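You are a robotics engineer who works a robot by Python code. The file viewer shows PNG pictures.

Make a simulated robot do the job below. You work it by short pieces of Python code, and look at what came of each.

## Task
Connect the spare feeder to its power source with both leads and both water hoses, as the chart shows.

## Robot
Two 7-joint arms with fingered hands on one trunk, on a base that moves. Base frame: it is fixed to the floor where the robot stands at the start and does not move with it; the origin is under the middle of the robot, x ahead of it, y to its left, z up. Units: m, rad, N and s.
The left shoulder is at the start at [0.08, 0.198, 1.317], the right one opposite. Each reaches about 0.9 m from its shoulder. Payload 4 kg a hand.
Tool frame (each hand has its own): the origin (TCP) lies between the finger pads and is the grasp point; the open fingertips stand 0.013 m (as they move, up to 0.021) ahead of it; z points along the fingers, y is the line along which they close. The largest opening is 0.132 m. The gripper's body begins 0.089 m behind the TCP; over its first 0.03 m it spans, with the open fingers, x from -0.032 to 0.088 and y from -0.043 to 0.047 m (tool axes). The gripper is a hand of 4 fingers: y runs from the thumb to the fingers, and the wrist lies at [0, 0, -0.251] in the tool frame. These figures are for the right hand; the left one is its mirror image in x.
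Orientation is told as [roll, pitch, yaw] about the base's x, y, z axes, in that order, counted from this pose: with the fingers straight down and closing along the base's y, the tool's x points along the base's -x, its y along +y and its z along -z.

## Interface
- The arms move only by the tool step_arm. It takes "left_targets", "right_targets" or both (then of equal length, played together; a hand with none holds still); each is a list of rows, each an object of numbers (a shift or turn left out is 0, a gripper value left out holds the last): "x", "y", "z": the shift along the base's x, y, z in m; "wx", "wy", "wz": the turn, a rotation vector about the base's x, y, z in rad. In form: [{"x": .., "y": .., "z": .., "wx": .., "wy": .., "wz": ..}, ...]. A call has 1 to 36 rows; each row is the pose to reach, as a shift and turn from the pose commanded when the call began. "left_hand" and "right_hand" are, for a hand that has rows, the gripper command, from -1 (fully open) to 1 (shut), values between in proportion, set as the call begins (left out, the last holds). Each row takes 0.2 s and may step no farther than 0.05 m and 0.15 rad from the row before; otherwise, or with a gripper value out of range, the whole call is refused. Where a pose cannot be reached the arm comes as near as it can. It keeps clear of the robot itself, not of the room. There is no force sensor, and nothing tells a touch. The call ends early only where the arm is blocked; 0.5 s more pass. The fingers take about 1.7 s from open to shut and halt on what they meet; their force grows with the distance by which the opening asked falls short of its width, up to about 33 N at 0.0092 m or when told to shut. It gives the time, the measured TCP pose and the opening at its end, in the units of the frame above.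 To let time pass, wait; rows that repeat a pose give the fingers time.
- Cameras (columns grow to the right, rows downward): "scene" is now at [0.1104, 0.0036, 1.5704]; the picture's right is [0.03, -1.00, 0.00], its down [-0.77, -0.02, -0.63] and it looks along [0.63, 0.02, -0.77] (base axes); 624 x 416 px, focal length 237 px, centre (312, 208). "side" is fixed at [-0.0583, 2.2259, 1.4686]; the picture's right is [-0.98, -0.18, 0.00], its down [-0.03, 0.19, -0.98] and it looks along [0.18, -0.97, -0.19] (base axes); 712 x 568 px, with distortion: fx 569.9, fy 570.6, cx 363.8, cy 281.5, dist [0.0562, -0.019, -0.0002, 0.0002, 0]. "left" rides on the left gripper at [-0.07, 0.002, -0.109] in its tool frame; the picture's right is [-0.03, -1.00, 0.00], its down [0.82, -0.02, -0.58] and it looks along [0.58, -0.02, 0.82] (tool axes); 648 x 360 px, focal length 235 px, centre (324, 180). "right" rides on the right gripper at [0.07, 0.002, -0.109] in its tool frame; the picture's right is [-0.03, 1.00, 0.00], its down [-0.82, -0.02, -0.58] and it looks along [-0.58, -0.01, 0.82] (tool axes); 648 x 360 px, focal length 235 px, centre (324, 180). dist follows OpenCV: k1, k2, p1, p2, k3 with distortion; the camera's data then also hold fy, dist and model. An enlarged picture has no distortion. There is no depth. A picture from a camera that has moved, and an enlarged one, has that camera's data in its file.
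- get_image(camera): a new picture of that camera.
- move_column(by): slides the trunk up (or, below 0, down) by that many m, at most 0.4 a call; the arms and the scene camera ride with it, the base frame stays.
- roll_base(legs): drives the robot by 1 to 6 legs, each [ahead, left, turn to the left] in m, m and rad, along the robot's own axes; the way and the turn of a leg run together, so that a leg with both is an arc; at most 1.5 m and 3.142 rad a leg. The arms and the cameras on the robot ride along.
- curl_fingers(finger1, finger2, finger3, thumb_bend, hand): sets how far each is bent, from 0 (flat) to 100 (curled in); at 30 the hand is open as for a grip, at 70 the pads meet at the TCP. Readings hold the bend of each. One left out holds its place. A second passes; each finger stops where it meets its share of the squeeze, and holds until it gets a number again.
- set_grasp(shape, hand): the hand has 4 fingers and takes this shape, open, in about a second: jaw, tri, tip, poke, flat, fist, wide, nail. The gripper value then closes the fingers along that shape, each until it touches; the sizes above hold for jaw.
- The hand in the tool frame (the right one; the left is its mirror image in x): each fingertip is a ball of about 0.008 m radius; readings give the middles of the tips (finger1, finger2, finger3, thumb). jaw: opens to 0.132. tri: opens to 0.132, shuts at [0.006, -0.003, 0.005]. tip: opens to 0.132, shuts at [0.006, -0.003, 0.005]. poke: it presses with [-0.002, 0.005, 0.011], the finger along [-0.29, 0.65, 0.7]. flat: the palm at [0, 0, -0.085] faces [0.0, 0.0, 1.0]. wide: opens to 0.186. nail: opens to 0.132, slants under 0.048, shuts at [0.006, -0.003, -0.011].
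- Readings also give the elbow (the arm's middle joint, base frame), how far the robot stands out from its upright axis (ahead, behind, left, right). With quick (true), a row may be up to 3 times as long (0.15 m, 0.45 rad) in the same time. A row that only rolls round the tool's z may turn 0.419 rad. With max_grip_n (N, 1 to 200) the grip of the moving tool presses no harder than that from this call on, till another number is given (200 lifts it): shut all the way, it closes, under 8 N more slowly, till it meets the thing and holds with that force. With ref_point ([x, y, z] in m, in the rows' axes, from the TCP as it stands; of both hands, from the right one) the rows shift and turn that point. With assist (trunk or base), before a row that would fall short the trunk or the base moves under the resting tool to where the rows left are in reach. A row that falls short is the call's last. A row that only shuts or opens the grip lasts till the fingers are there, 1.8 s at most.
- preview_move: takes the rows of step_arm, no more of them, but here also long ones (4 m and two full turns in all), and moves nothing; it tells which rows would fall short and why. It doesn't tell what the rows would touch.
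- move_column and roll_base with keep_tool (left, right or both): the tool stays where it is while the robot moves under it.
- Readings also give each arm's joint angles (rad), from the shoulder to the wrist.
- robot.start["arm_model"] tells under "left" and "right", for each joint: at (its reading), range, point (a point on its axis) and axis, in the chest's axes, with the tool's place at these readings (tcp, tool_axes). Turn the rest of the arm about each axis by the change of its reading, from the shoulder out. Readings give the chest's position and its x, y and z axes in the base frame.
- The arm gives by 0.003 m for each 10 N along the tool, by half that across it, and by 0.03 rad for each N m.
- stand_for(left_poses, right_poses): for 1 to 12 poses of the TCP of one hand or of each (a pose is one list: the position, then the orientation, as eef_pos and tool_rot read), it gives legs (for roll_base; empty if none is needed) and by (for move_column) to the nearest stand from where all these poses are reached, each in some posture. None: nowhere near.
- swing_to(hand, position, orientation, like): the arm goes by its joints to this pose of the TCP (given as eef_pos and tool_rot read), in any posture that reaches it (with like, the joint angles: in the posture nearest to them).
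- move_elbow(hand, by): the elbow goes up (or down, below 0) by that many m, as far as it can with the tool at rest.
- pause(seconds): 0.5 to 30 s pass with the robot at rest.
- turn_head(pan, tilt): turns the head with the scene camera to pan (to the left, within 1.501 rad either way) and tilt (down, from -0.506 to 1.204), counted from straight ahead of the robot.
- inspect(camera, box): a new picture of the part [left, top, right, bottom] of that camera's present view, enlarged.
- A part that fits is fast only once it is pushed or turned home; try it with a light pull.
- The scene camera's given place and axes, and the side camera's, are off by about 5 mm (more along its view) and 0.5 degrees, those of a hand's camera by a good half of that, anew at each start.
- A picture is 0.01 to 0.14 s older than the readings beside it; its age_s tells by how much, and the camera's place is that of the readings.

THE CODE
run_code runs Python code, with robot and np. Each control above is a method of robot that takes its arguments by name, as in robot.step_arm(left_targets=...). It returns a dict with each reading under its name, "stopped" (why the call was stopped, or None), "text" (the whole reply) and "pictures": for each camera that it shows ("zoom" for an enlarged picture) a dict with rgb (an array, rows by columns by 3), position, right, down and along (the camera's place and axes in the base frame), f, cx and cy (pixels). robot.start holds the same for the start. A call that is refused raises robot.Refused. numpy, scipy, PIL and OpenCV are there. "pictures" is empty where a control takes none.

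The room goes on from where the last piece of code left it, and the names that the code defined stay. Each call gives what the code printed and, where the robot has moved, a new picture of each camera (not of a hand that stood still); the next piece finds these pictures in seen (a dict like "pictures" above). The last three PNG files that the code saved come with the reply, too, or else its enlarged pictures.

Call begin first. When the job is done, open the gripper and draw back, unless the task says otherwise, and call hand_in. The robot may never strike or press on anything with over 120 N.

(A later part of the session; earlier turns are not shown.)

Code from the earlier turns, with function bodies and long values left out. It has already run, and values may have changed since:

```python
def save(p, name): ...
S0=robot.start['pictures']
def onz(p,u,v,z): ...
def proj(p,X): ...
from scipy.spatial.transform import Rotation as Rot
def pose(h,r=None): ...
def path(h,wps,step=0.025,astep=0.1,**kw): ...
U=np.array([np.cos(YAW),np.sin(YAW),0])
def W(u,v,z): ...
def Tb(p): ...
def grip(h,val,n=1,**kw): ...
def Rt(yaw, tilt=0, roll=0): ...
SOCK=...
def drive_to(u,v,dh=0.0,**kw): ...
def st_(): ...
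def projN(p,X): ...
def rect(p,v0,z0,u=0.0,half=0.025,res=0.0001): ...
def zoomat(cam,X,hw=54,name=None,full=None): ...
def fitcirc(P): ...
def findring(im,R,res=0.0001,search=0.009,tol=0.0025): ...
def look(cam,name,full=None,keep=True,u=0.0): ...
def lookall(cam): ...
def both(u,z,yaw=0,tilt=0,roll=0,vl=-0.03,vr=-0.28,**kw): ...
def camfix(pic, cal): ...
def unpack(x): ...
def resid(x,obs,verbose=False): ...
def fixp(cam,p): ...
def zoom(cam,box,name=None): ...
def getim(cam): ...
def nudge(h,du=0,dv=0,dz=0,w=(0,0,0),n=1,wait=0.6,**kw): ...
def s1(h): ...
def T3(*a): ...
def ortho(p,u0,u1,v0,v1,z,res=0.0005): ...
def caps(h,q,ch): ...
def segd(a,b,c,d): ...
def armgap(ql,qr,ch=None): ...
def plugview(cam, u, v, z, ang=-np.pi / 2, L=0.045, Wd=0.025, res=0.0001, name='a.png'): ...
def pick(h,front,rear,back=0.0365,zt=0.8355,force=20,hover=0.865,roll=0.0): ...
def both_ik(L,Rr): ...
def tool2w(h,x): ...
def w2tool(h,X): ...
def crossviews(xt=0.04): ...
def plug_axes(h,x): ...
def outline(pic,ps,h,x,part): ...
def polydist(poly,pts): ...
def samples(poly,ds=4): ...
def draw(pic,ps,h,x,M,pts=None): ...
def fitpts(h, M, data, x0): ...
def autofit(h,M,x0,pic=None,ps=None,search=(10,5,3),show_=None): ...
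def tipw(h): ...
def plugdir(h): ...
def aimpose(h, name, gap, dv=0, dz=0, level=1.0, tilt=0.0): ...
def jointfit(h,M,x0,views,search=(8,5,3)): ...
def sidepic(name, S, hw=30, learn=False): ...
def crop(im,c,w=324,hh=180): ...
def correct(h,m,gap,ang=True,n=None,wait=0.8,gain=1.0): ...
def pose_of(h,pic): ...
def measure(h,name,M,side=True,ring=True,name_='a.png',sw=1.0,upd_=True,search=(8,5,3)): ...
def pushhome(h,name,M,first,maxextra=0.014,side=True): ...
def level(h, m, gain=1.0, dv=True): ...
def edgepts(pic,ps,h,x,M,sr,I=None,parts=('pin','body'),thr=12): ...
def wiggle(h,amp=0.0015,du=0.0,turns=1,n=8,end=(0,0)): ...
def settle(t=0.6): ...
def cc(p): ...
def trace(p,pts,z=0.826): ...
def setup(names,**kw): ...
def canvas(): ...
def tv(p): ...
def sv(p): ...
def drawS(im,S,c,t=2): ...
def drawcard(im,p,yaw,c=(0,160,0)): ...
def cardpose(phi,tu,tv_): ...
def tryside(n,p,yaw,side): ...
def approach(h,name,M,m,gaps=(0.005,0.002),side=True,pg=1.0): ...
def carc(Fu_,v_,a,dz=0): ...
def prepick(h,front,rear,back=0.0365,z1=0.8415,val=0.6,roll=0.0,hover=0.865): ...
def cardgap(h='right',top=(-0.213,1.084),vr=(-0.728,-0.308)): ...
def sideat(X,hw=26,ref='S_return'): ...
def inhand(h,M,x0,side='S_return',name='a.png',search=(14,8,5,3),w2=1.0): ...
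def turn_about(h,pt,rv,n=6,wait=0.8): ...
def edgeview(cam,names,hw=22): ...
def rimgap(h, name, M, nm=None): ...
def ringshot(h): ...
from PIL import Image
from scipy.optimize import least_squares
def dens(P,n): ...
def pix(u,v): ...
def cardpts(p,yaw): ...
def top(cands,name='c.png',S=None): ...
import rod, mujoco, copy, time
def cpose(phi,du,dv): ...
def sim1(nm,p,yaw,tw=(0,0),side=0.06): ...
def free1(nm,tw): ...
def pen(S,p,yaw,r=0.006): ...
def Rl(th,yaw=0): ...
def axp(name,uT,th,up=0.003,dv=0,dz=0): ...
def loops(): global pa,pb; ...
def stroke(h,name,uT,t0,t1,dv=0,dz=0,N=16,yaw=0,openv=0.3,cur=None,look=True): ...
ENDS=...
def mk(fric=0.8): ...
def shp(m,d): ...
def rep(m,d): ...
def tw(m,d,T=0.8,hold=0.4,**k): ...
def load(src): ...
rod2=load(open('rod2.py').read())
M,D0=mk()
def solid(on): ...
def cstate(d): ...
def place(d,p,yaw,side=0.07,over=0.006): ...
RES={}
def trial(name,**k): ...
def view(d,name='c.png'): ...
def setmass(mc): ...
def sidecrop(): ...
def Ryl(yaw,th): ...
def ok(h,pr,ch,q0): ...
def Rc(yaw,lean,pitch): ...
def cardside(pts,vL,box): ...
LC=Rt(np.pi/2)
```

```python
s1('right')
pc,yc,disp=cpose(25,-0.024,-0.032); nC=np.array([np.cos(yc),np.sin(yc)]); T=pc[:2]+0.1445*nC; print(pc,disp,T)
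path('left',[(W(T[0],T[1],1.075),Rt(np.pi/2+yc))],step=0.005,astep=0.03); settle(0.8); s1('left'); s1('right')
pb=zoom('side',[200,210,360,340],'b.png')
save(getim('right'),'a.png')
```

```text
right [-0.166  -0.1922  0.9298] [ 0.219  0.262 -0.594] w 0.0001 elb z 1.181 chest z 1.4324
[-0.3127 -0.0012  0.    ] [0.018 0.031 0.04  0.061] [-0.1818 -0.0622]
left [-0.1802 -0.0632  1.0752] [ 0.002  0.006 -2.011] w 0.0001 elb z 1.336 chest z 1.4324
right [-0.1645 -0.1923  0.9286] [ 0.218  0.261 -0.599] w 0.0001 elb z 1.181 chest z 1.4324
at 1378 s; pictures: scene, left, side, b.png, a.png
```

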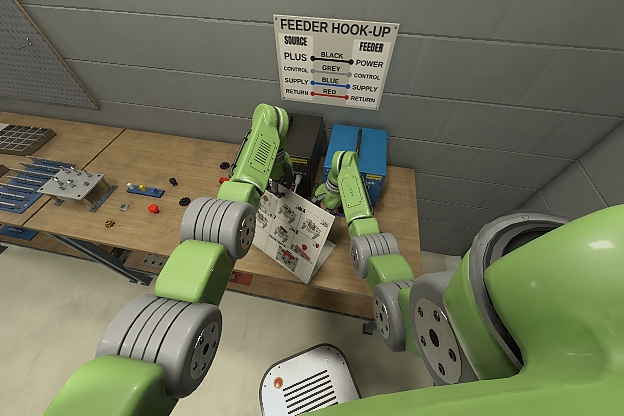

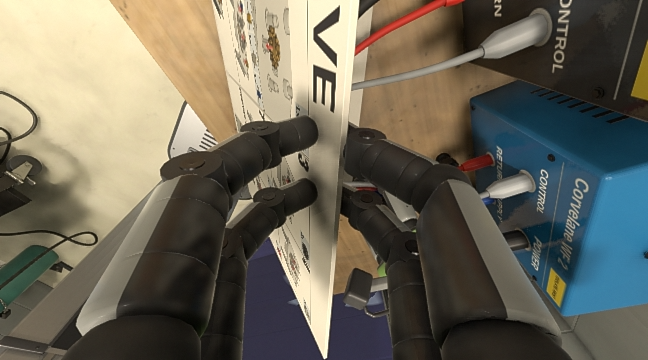

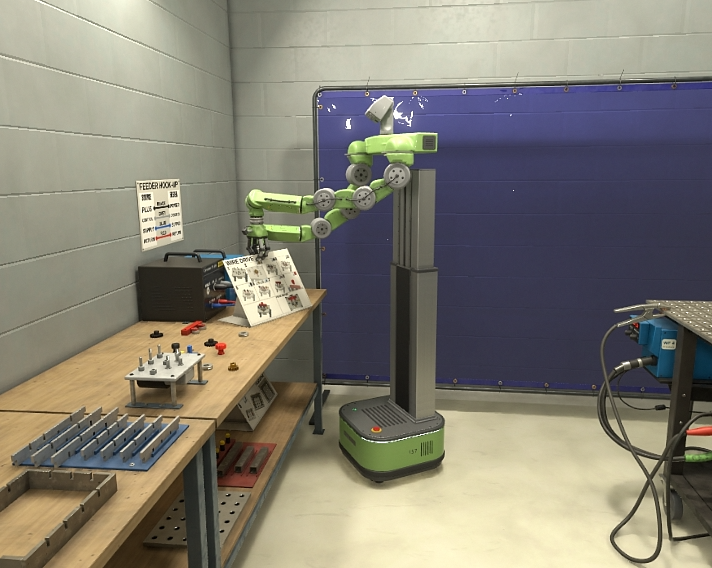

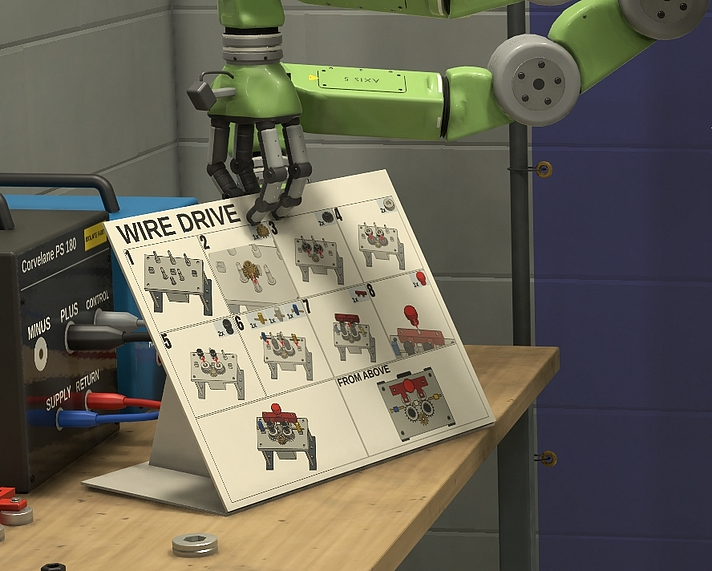

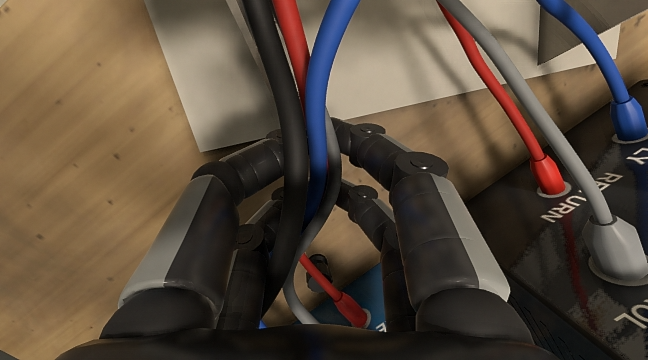

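```python
nudge('left',dz=-0.0035)
RR=Rc(np.radians(-33),8,18)
path('right',[(W(-0.158,-0.196,0.90),RR)],step=0.006); settle(0.3)
grip('right',0.5); grip('right',0.1); grip('right',-0.25); settle(1.0); s1('right'); s1('left')
pb=zoom('side',[200,210,360,340],'b.png')
```

```text
right [-0.1532 -0.1975  0.8998] [ 0.23  0.26 -0.59] w 0.0829 elb z 1.177 chest z 1.4334
left [-0.1797 -0.0655  1.0728] [ 0.002  0.006 -2.013] w 0.0002 elb z 1.331 chest z 1.4334
at 1385 s; pictures: scene, right, side, b.png
```

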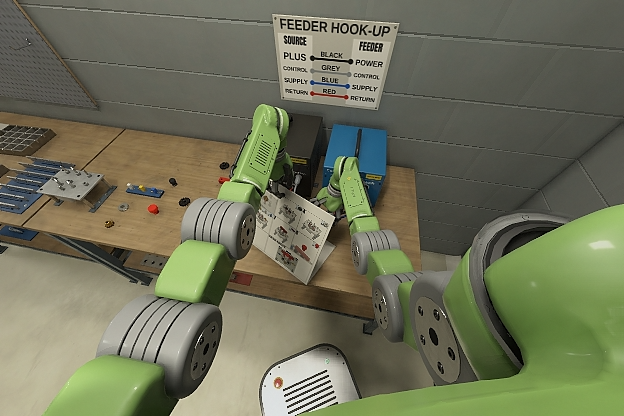

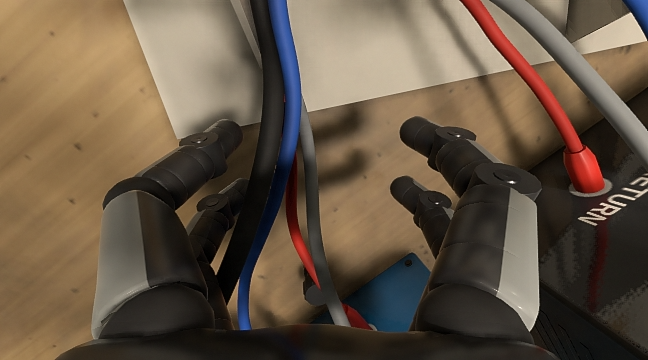

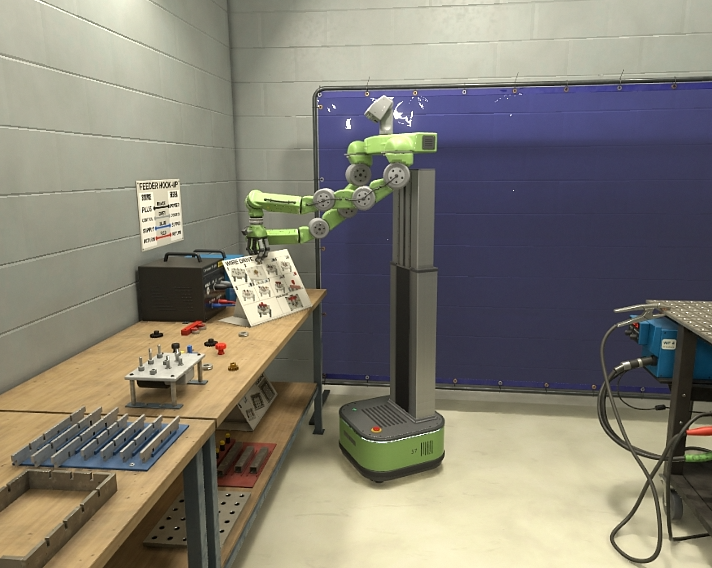

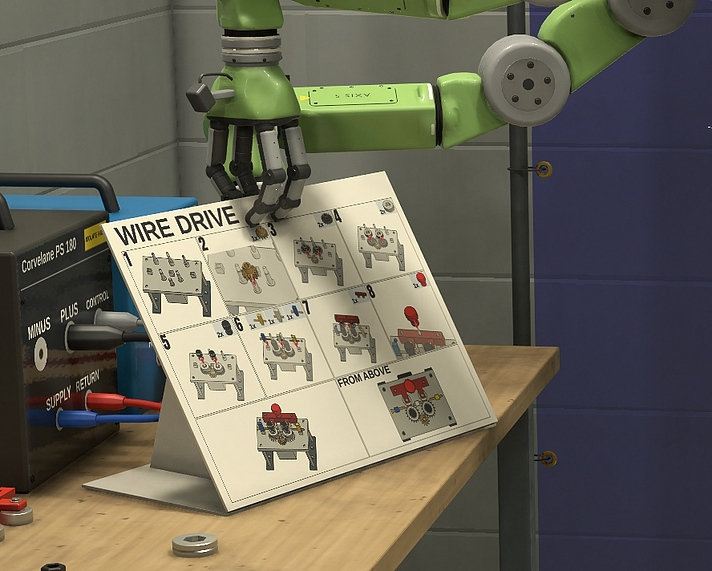

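```python
p0=pose('right')[0]; yv=RR[:,1]; zv=RR[:,2]
path('right',[(p0-0.022*yv,RR)],step=0.006); settle(0.3)
save(getim('right'),'a.png')
path('right',[(p0-0.026*yv-0.04*zv+0.005*U,RR),(p0-0.03*yv-0.10*zv+0.005*U,Rc(np.radians(-33),8,14))],step=0.008); settle(0.6); s1('right')
pb=zoom('side',[200,210,360,340],'b.png')
```

```text
right [-0.1458 -0.2498  0.9915] [ 0.207  0.202 -0.587] w 0.0825 elb z 1.188 chest z 1.4332
at 1391 s; pictures: scene, right, side, a.png, b.png
```

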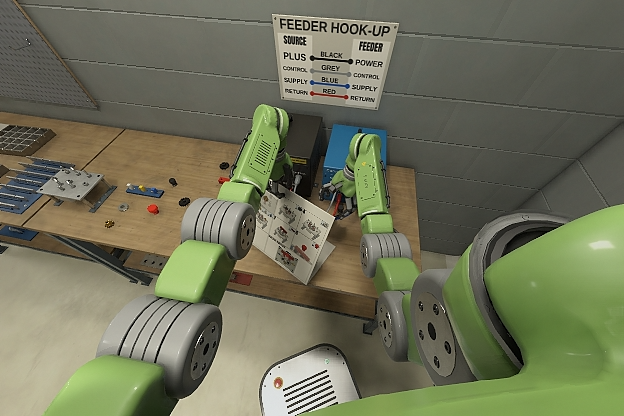

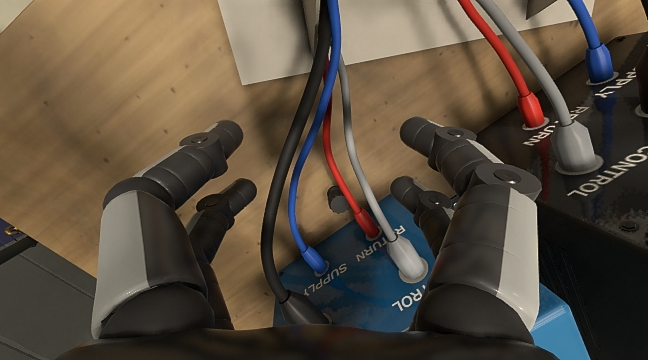

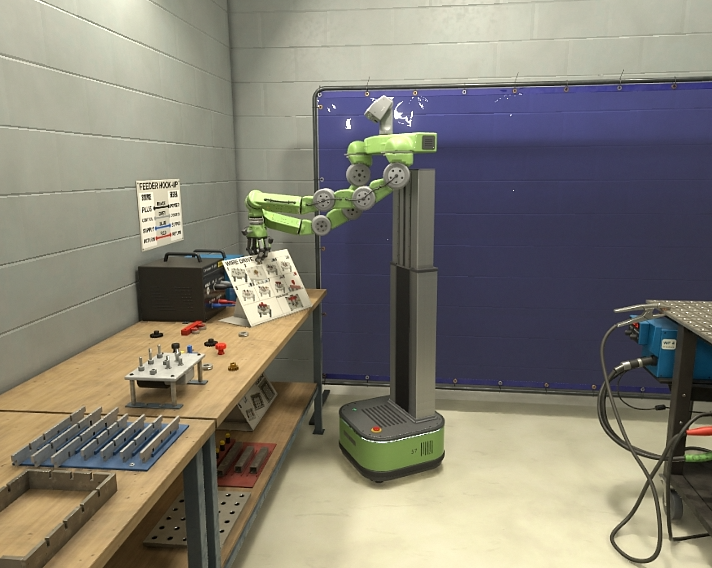

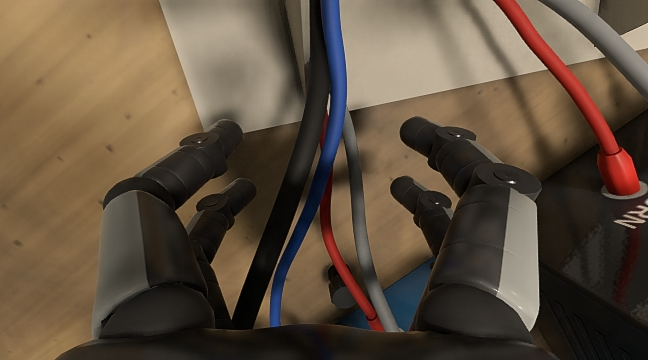

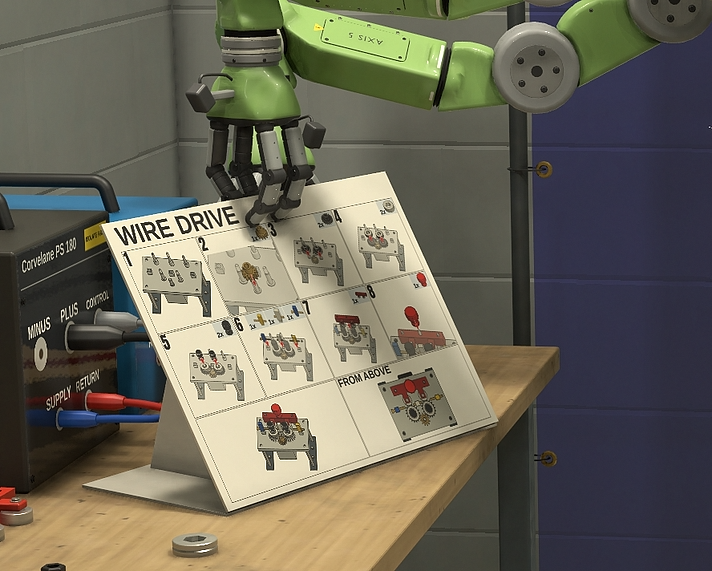

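```python
B0=pb['rgb'].copy()
grip('left',0.4); settle(1.5); s1('left')
pb=zoom('side',[200,210,360,340],'b.png')
Image.fromarray(np.dstack([B0.mean(2),pb['rgb'].mean(2),pb['rgb'].mean(2)]).astype(np.uint8)).save('c.png')
save(getim('right'),'a.png')
```

```text
left [-0.1798 -0.0643  1.0701] [ 0.009 -0.001 -2.012] w 0.0397 elb z 1.327 chest z 1.4326
at 1394 s; pictures: scene, left, side, b.png, c.png, a.png
```

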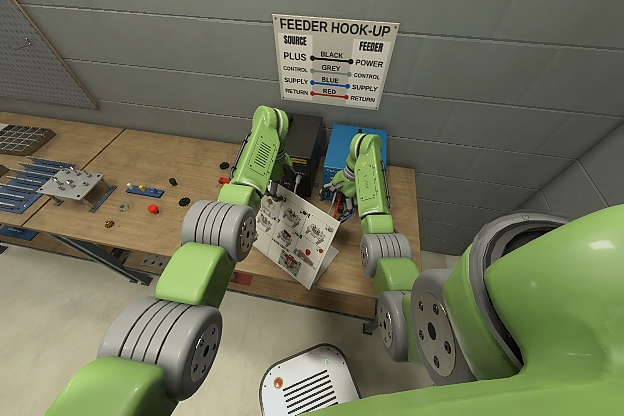

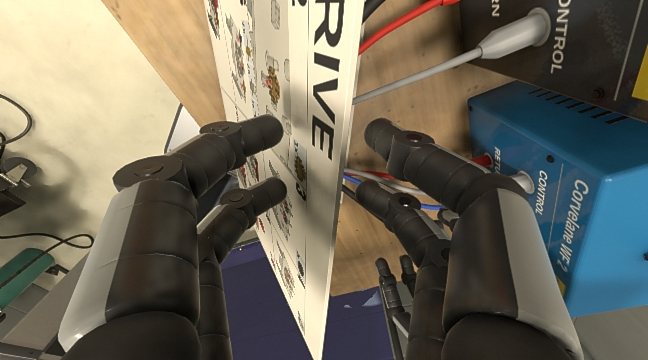

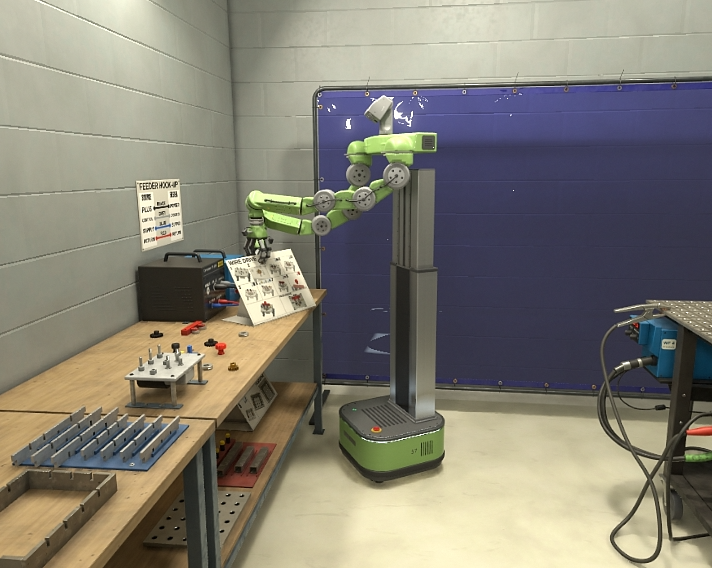

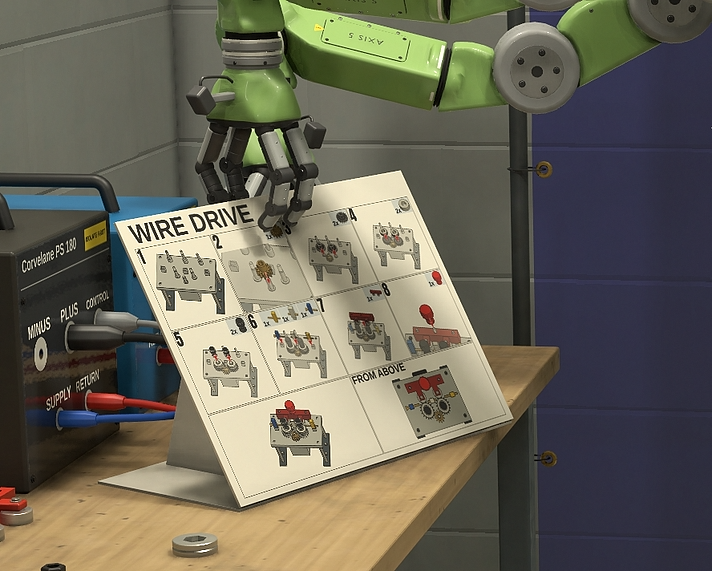

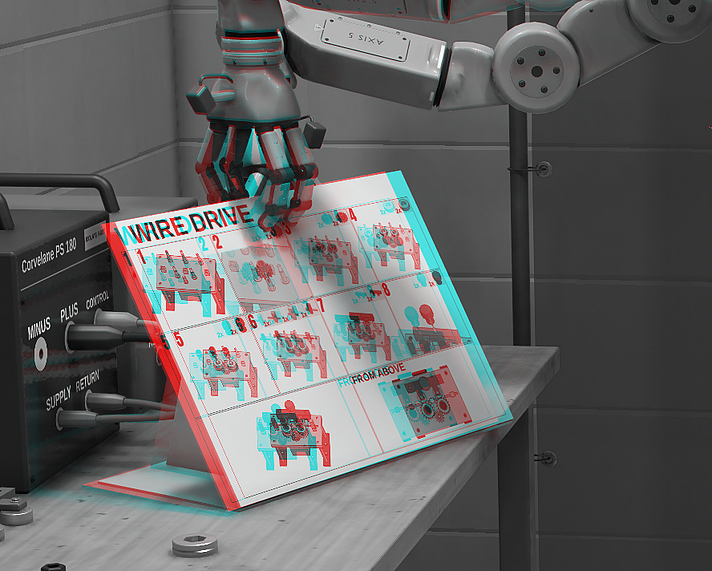

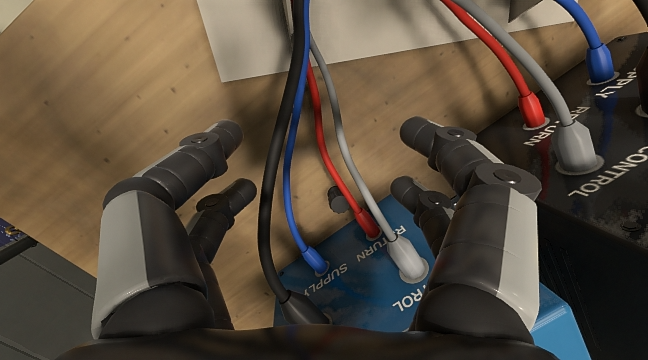

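```python
CP=dict(FL=(0,0.209,0.002),FR=(0,-0.209,0.002),TL=(0.155,0.209,0.265),TR=(0.155,-0.209,0.265),RL=(0.196,0.209,0.002),RR=(0.196,-0.209,0.002))
def cpt(x,k):
    a,b,h=CP[k]; c,s=np.cos(x[2]),np.sin(x[2]); return np.array([x[0]+a*c-b*s,x[1]+a*s+b*c,0.819+h])
def fitcard(obs,x0=(-0.31,-0.01,-0.4),quiet=False):
    def res(x):
        r=[]
        for pic,dz,pts in obs:
            for k,c in pts.items():
                X=cpt(x,k); Xw=W(X[0],X[1],X[2]+dz); dist=np.dot(Xw-np.array(pic['position']),pic['along'])
                r+=list((np.array(proj(pic,Xw))[:2]-c)*dist/pic['f'])
        return np.array(r)
    s=least_squares(res,x0); x=s.x
    if not quiet: print('front centre',np.round(x[:2],4),'yaw',round(np.degrees(x[2]),1),'rms mm',round(1000*np.sqrt(np.mean(s.fun**2)),1))
    return x
def cdisp(x,x0=(-0.298,-0.011,0)):
    f=lambda x,a:np.array([x[0]+a*np.cos(x[2]),x[1]+a*np.sin(x[2])])
    return {a:(np.round(f(x,a)-f(x0,a),3).tolist(),round(float(np.linalg.norm(f(x,a)-f(x0,a))),3)) for a in (0,0.075,0.099)}
pr=getim('right')
x=fitcard([(pb,0.0075,dict(FL=(240,506),FR=(513,418),TL=(115,221),TR=(400,171),RL=(99,481))),(pr,0,dict(RR=(222,81)))])
print(cdisp(x))
print(Tb(onz(pr,222,81,0.822)))
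# start pictures
s0=S0['scene']; Image.fromarray(s0['rgb'][115:220,280:420]).resize((1120,840),Image.BICUBIC).save('a.png')
s1_=S0['side']; Image.fromarray(s1_['rgb'][230:345,200:340]).resize((1120,920),Image.BICUBIC).save('b.png')
```

```text
front centre [-0.3188 -0.0201] yaw -27.0 rms mm 2.3
{0: ([-0.021, -0.009], 0.023), 0.075: ([-0.029, -0.043], 0.052), 0.099: ([-0.032, -0.054], 0.063)}
[-0.2403 -0.2931  0.822 ]
at 1394 s; pictures: a.png, b.png
```

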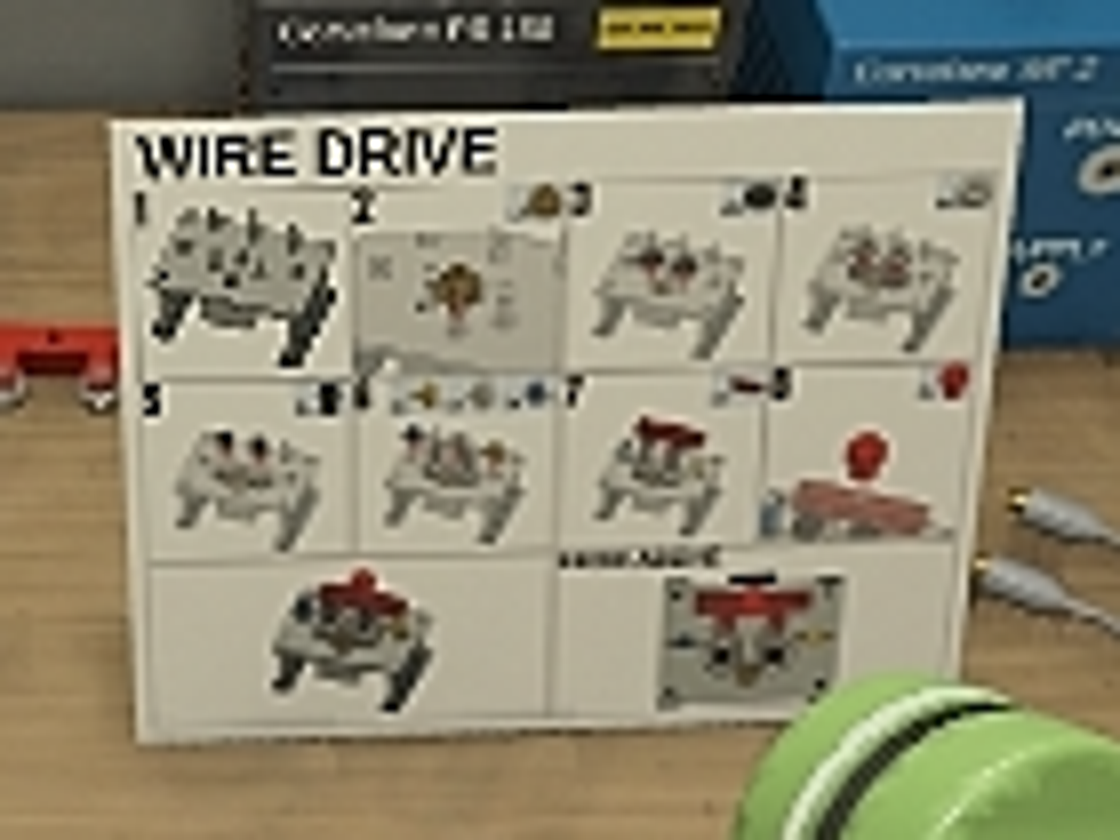

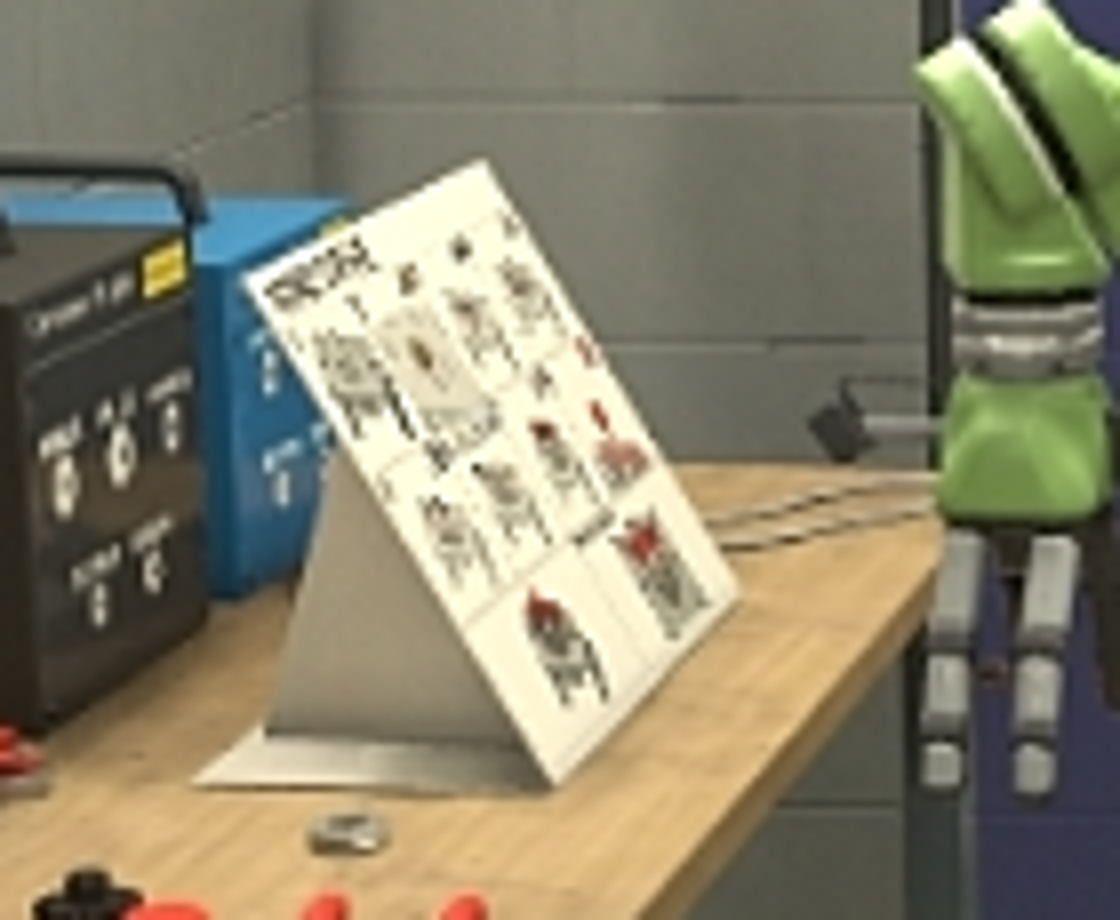

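```python
f8=lambda c,o:(c[0]/8+o[0],c[1]/8+o[1])
side0={k:f8(c,(200,230)) for k,c in dict(FL=(555,787),FR=(742,597),TL=(243,276),TR=(485,159),RL=(190,785)).items()}
sc0={k:f8(c,(280,115)) for k,c in dict(TL=(111,121),TR=(1022,98),FL=(137,743)).items()}
print([k for k in S0['side'].keys()])
for off in (0,-0.5):
    sh=lambda D:{k:(c[0]+off,c[1]+off) for k,c in D.items()}
    fitcard([(S0['side'],0.0075,sh(side0))],x0=(-0.3,0,0)); fitcard([(S0['scene'],0,sh(sc0))],x0=(-0.3,0,0)); fitcard([(S0['side'],0.0075,sh(side0)),(S0['scene'],0,sh(sc0))],x0=(-0.3,0,0))
for k,c in sc0.items(): print(k,Tb(onz(S0['scene'],c[0],c[1],0.819+CP[k][2])))
# sockets in the start scene picture
for n in ['F_power','F_supply']:
    print(n,proj(S0['scene'],W(0,*SOCK[n])))
Image.fromarray(S0['scene']['rgb'][80:170,300:450]).resize((1200,720),Image.BICUBIC).save('a.png')
```

```text
['position', 'right', 'down', 'along', 'f', 'cx', 'cy', 'fy', 'dist', 'model', 'age_s', 'rgb']
front centre [-0.2975 -0.0122] yaw 0.2 rms mm 2.0
front centre [-0.3016 -0.0053] yaw 0.0 rms mm 1.0
front centre [-0.2997 -0.0061] yaw 0.2 rms mm 2.0
front centre [-0.2926 -0.0209] yaw 0.2 rms mm 2.1
front centre [-0.2988 -0.0035] yaw -0.0 rms mm 1.1
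front centre [-0.2974 -0.0055] yaw 0.2 rms mm 2.8
TL [-0.1501  0.2041  1.084 ]
TR [-0.1453 -0.2153  1.084 ]
FL [-0.3001  0.2041  0.821 ]
F_power [419.7108 135.94  ]
F_supply [411.0822 149.6314]
at 1394 s; pictures: a.png
```

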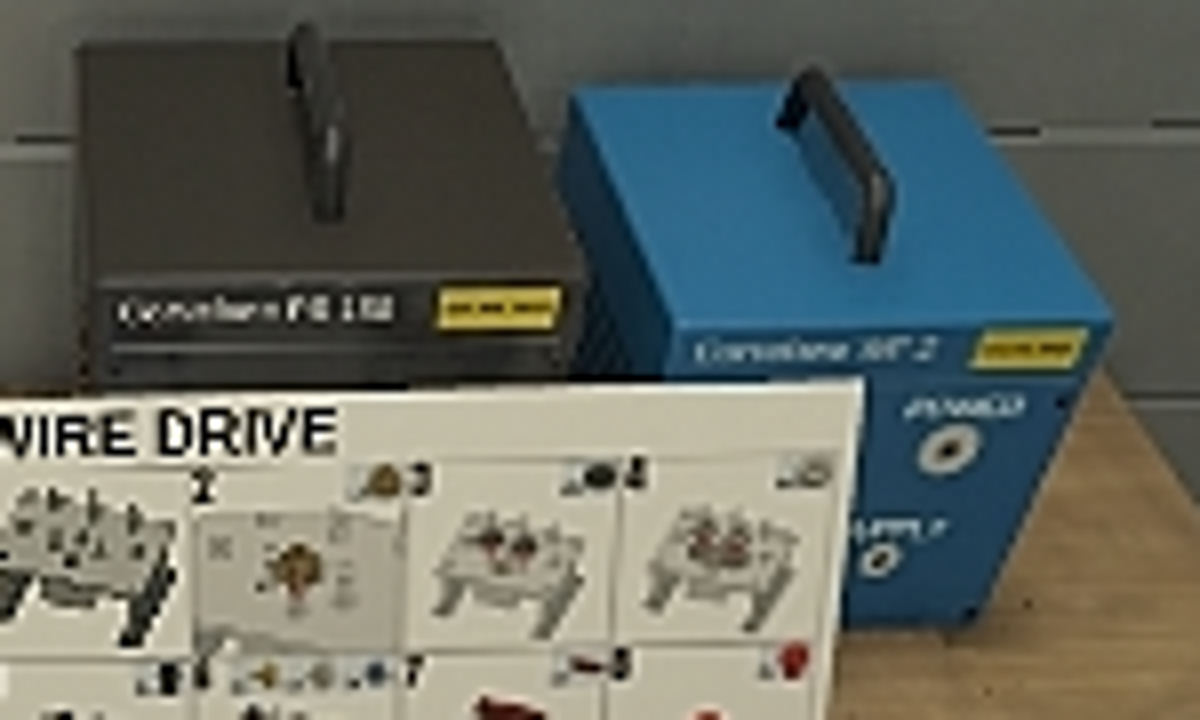

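```python
def place2(d,p,yaw,right=(),fl=0.7,fr=1.3,over=0.0):
    solid(True)
    n=np.array([np.cos(yaw),np.sin(yaw),0]); l=np.array([-n[1],n[0],0]); i=rod2.mid(M,'hand'); qq=rod2.q(Rot.from_rotvec([0,0,yaw]))
    F={nm:(np.array([0.2,-fr,0.25]) if nm in right else np.array([0.15,fl*(1.5 if nm in('black','blue') else 1),0.25])) for nm in ENDS}
    def setf(a):
        for nm in ENDS: d.xfrc_applied[M.body(nm+'12').id,:3]=F[nm]*a
    for a in np.linspace(0,1,30): setf(a); mujoco.mj_step(M,d,12)
    mujoco.mj_step(M,d,200)
    off=-n*0.15
    a=M.joint('cj').qposadr[0]; d.qpos[a:a+3]=d.mocap_pos[i]=p+off+[0,0,0.0003]; d.qpos[a+3:a+7]=d.mocap_quat[i]=qq; d.qvel[M.joint('cj').dofadr[0]:M.joint('cj').dofadr[0]+6]=0
    rod2.glide(M,d,{'hand':(p+[0,0,0.0003],(0,0,0))},T=0.4,hold=0.05)
    for a in np.linspace(1,0,30): setf(a); mujoco.mj_step(M,d,12)
    mujoco.mj_step(M,d,250)
    d.eq_active[M.equality('hold').id]=0
    mujoco.mj_step(M,d,900)
solid(False); DB=copy.copy(D0); tw(M,DB,black=(0,190))
def trial2(name,pose_,right=(),base=None,**k):
    t0=time.time(); d=copy.copy(DB if base is None else base); p_,y_,_=cpose(*pose_); place2(d,p_,y_,right,**k); RES[name]=d; print(name,pose_,right,cstate(d),round(time.time()-t0))
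for mc in (0.085,0.14):
    setmass(mc); trial2('m%.3f'%mc,(25,-0.024,-0.032))
setmass(0.11)
trial2('Wg',(25,-0.024,-0.028),('grey',))
trial2('Wgr',(24,-0.03,-0.015),('grey','red'))
view(RES['Wg'],'a.png'); view(RES['Wgr'],'b.png'); view(RES['m0.140'],'c.png')
```

```text
m0.085 (25, -0.024, -0.032) () yaw -25.8 tilt 0.0 foot-centre shift [-0.034 -0.05 ] disp [0.025 0.051 0.06 ] 18
m0.140 (25, -0.024, -0.032) () yaw -26.0 tilt 0.0 foot-centre shift [-0.03  -0.046] disp [0.021 0.045 0.055] 17
Wg (25, -0.024, -0.028) ('grey',) yaw -25.6 tilt 0.0 foot-centre shift [-0.028 -0.038] disp [0.019 0.038 0.047] 14
Wgr (24, -0.03, -0.015) ('grey', 'red') yaw -24.1 tilt 0.0 foot-centre shift [-0.03  -0.015] disp [0.033 0.029 0.034] 16
at 1394 s; pictures: a.png, b.png, c.png
```

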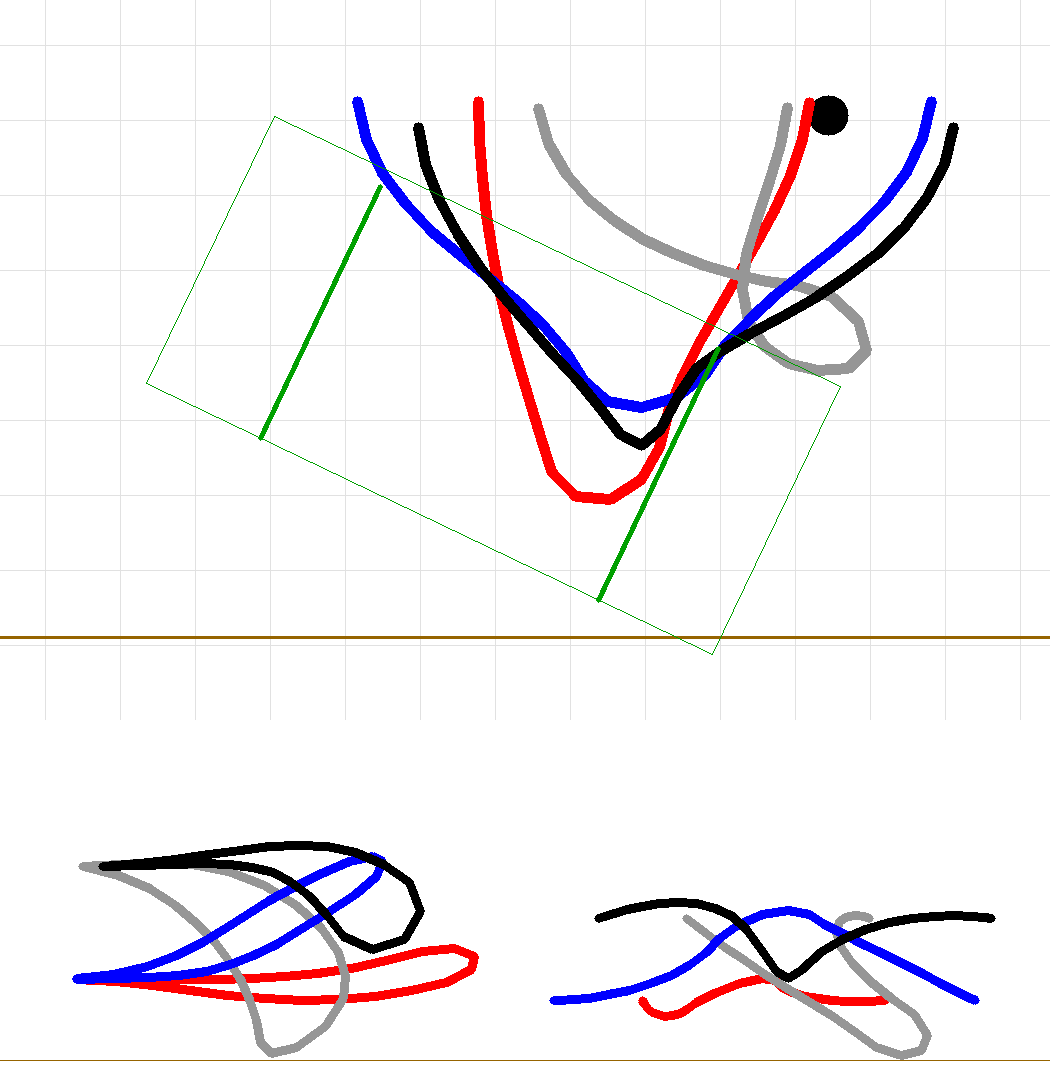

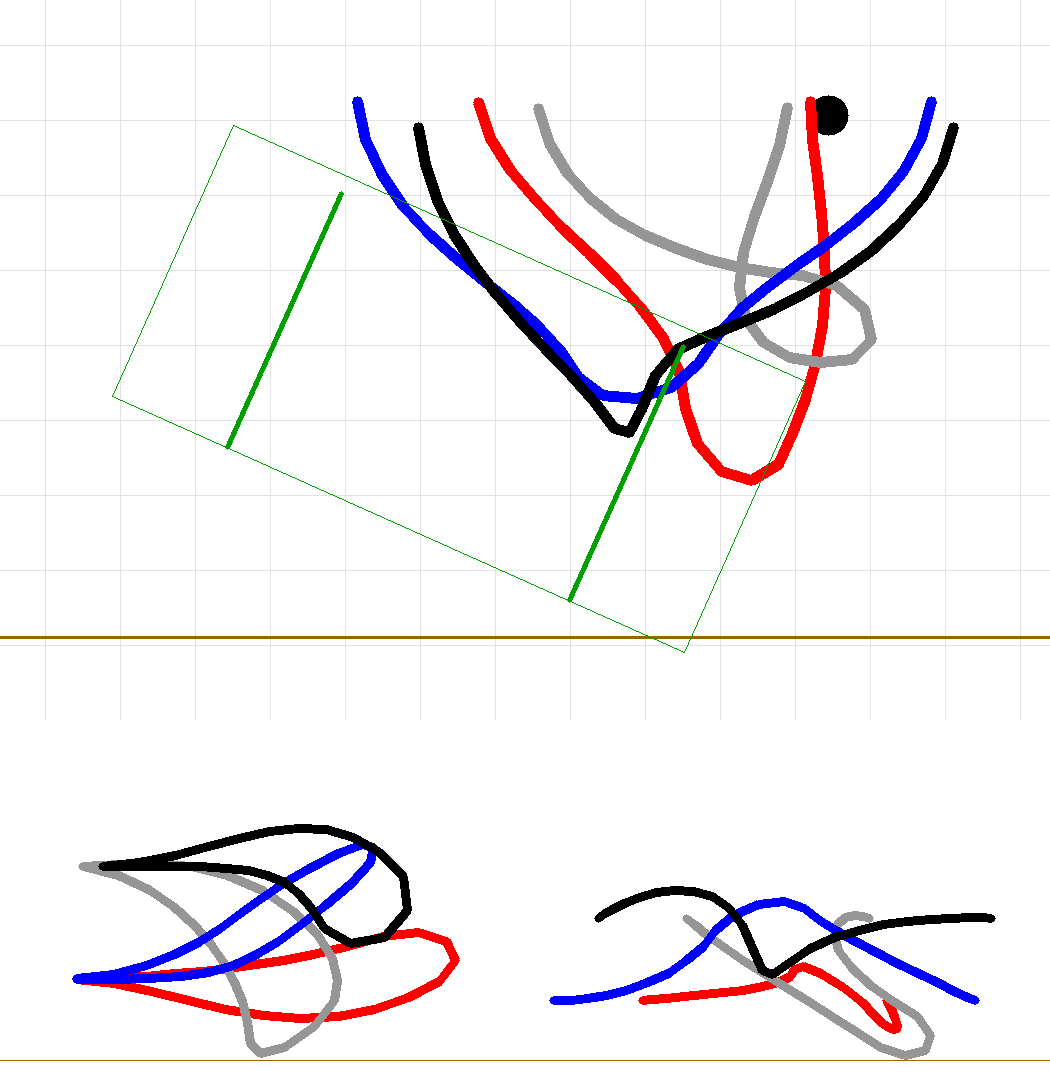

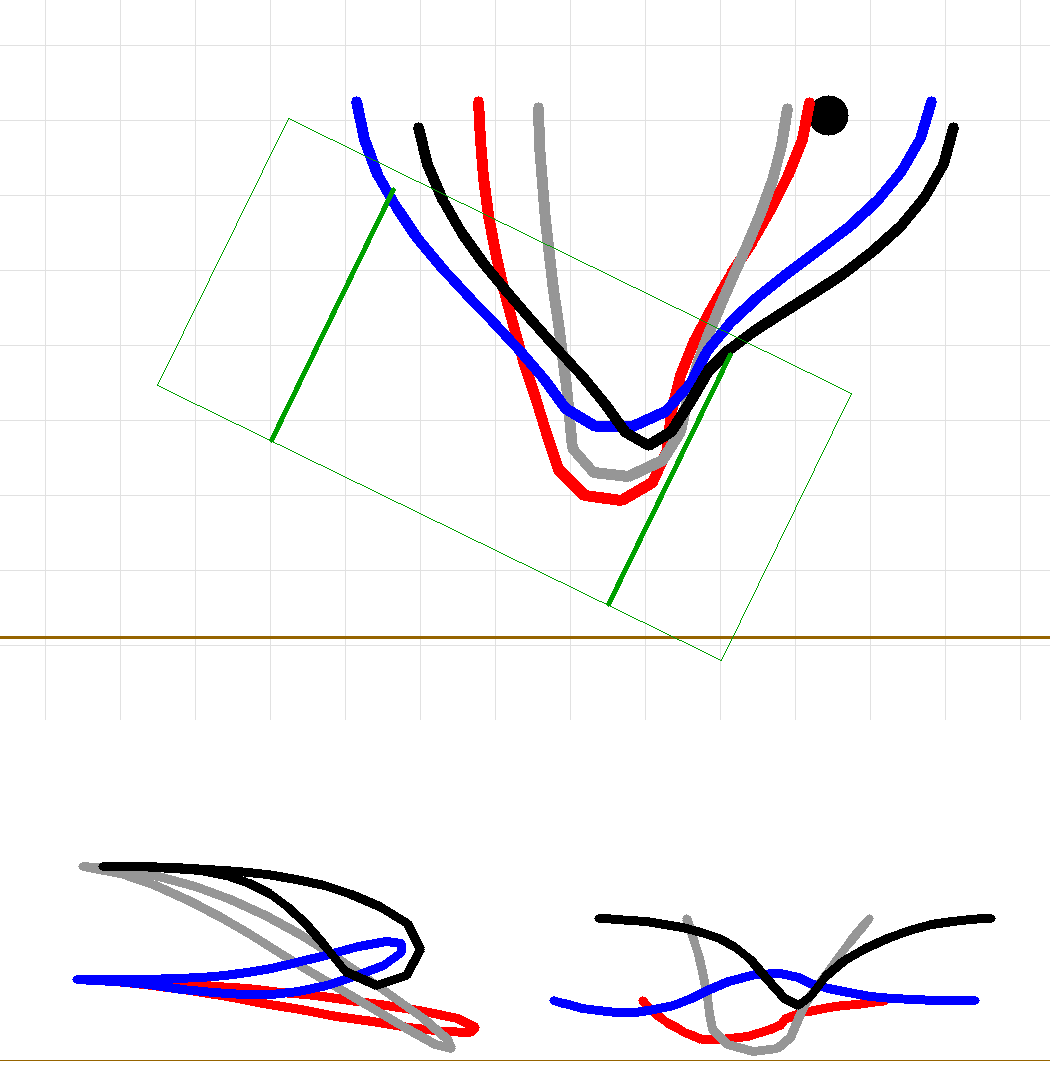

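```python
setmass(0.075)
CAPS=[i for i in range(M.ngeom) if M.geom_contype[i]==2]
def setfric(mu):
    M.geom_friction[CAPS,0]=mu
    for n in ['board','plate','gR','gL','table']: M.geom_friction[M.geom(n).id,0]=min(0.6,mu)
for mu in (0.8,0.5):
    setfric(mu)
    for nm,rt,fr in [('r',('red',),1.3),('g',('grey',),0.9),('gr',('grey','red'),1.0)]:
        trial2('%s%.1f'%(nm,mu),(23,-0.024,-0.018),rt,fr=fr)
setfric(0.8)
view(RES['r0.8'],'a.png'); view(RES['g0.8'],'b.png'); view(RES['gr0.8'],'c.png')
```

```text
r0.8 (23, -0.024, -0.018) ('red',) yaw -24.0 tilt 0.0 foot-centre shift [-0.028 -0.018] disp [0.03  0.027 0.033] 17
g0.8 (23, -0.024, -0.018) ('grey',) yaw -23.1 tilt 0.0 foot-centre shift [-0.03  -0.025] disp [0.026 0.032 0.039] 18
gr0.8 (23, -0.024, -0.018) ('grey', 'red') yaw -23.4 tilt 0.0 foot-centre shift [-0.027 -0.014] disp [0.032 0.025 0.03 ] 15
r0.5 (23, -0.024, -0.018) ('red',) yaw -26.8 tilt 0.0 foot-centre shift [-0.054  0.032] disp [0.089 0.067 0.063] 21
g0.5 (23, -0.024, -0.018) ('grey',) yaw -23.0 tilt 0.0 foot-centre shift [-0.025 -0.019] disp [0.027 0.025 0.031] 19
gr0.5 (23, -0.024, -0.018) ('grey', 'red') yaw -23.9 tilt 0.0 foot-centre shift [-0.033 -0.003] disp [0.044 0.031 0.033] 17
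at 1394 s; pictures: a.png, b.png, c.png
```

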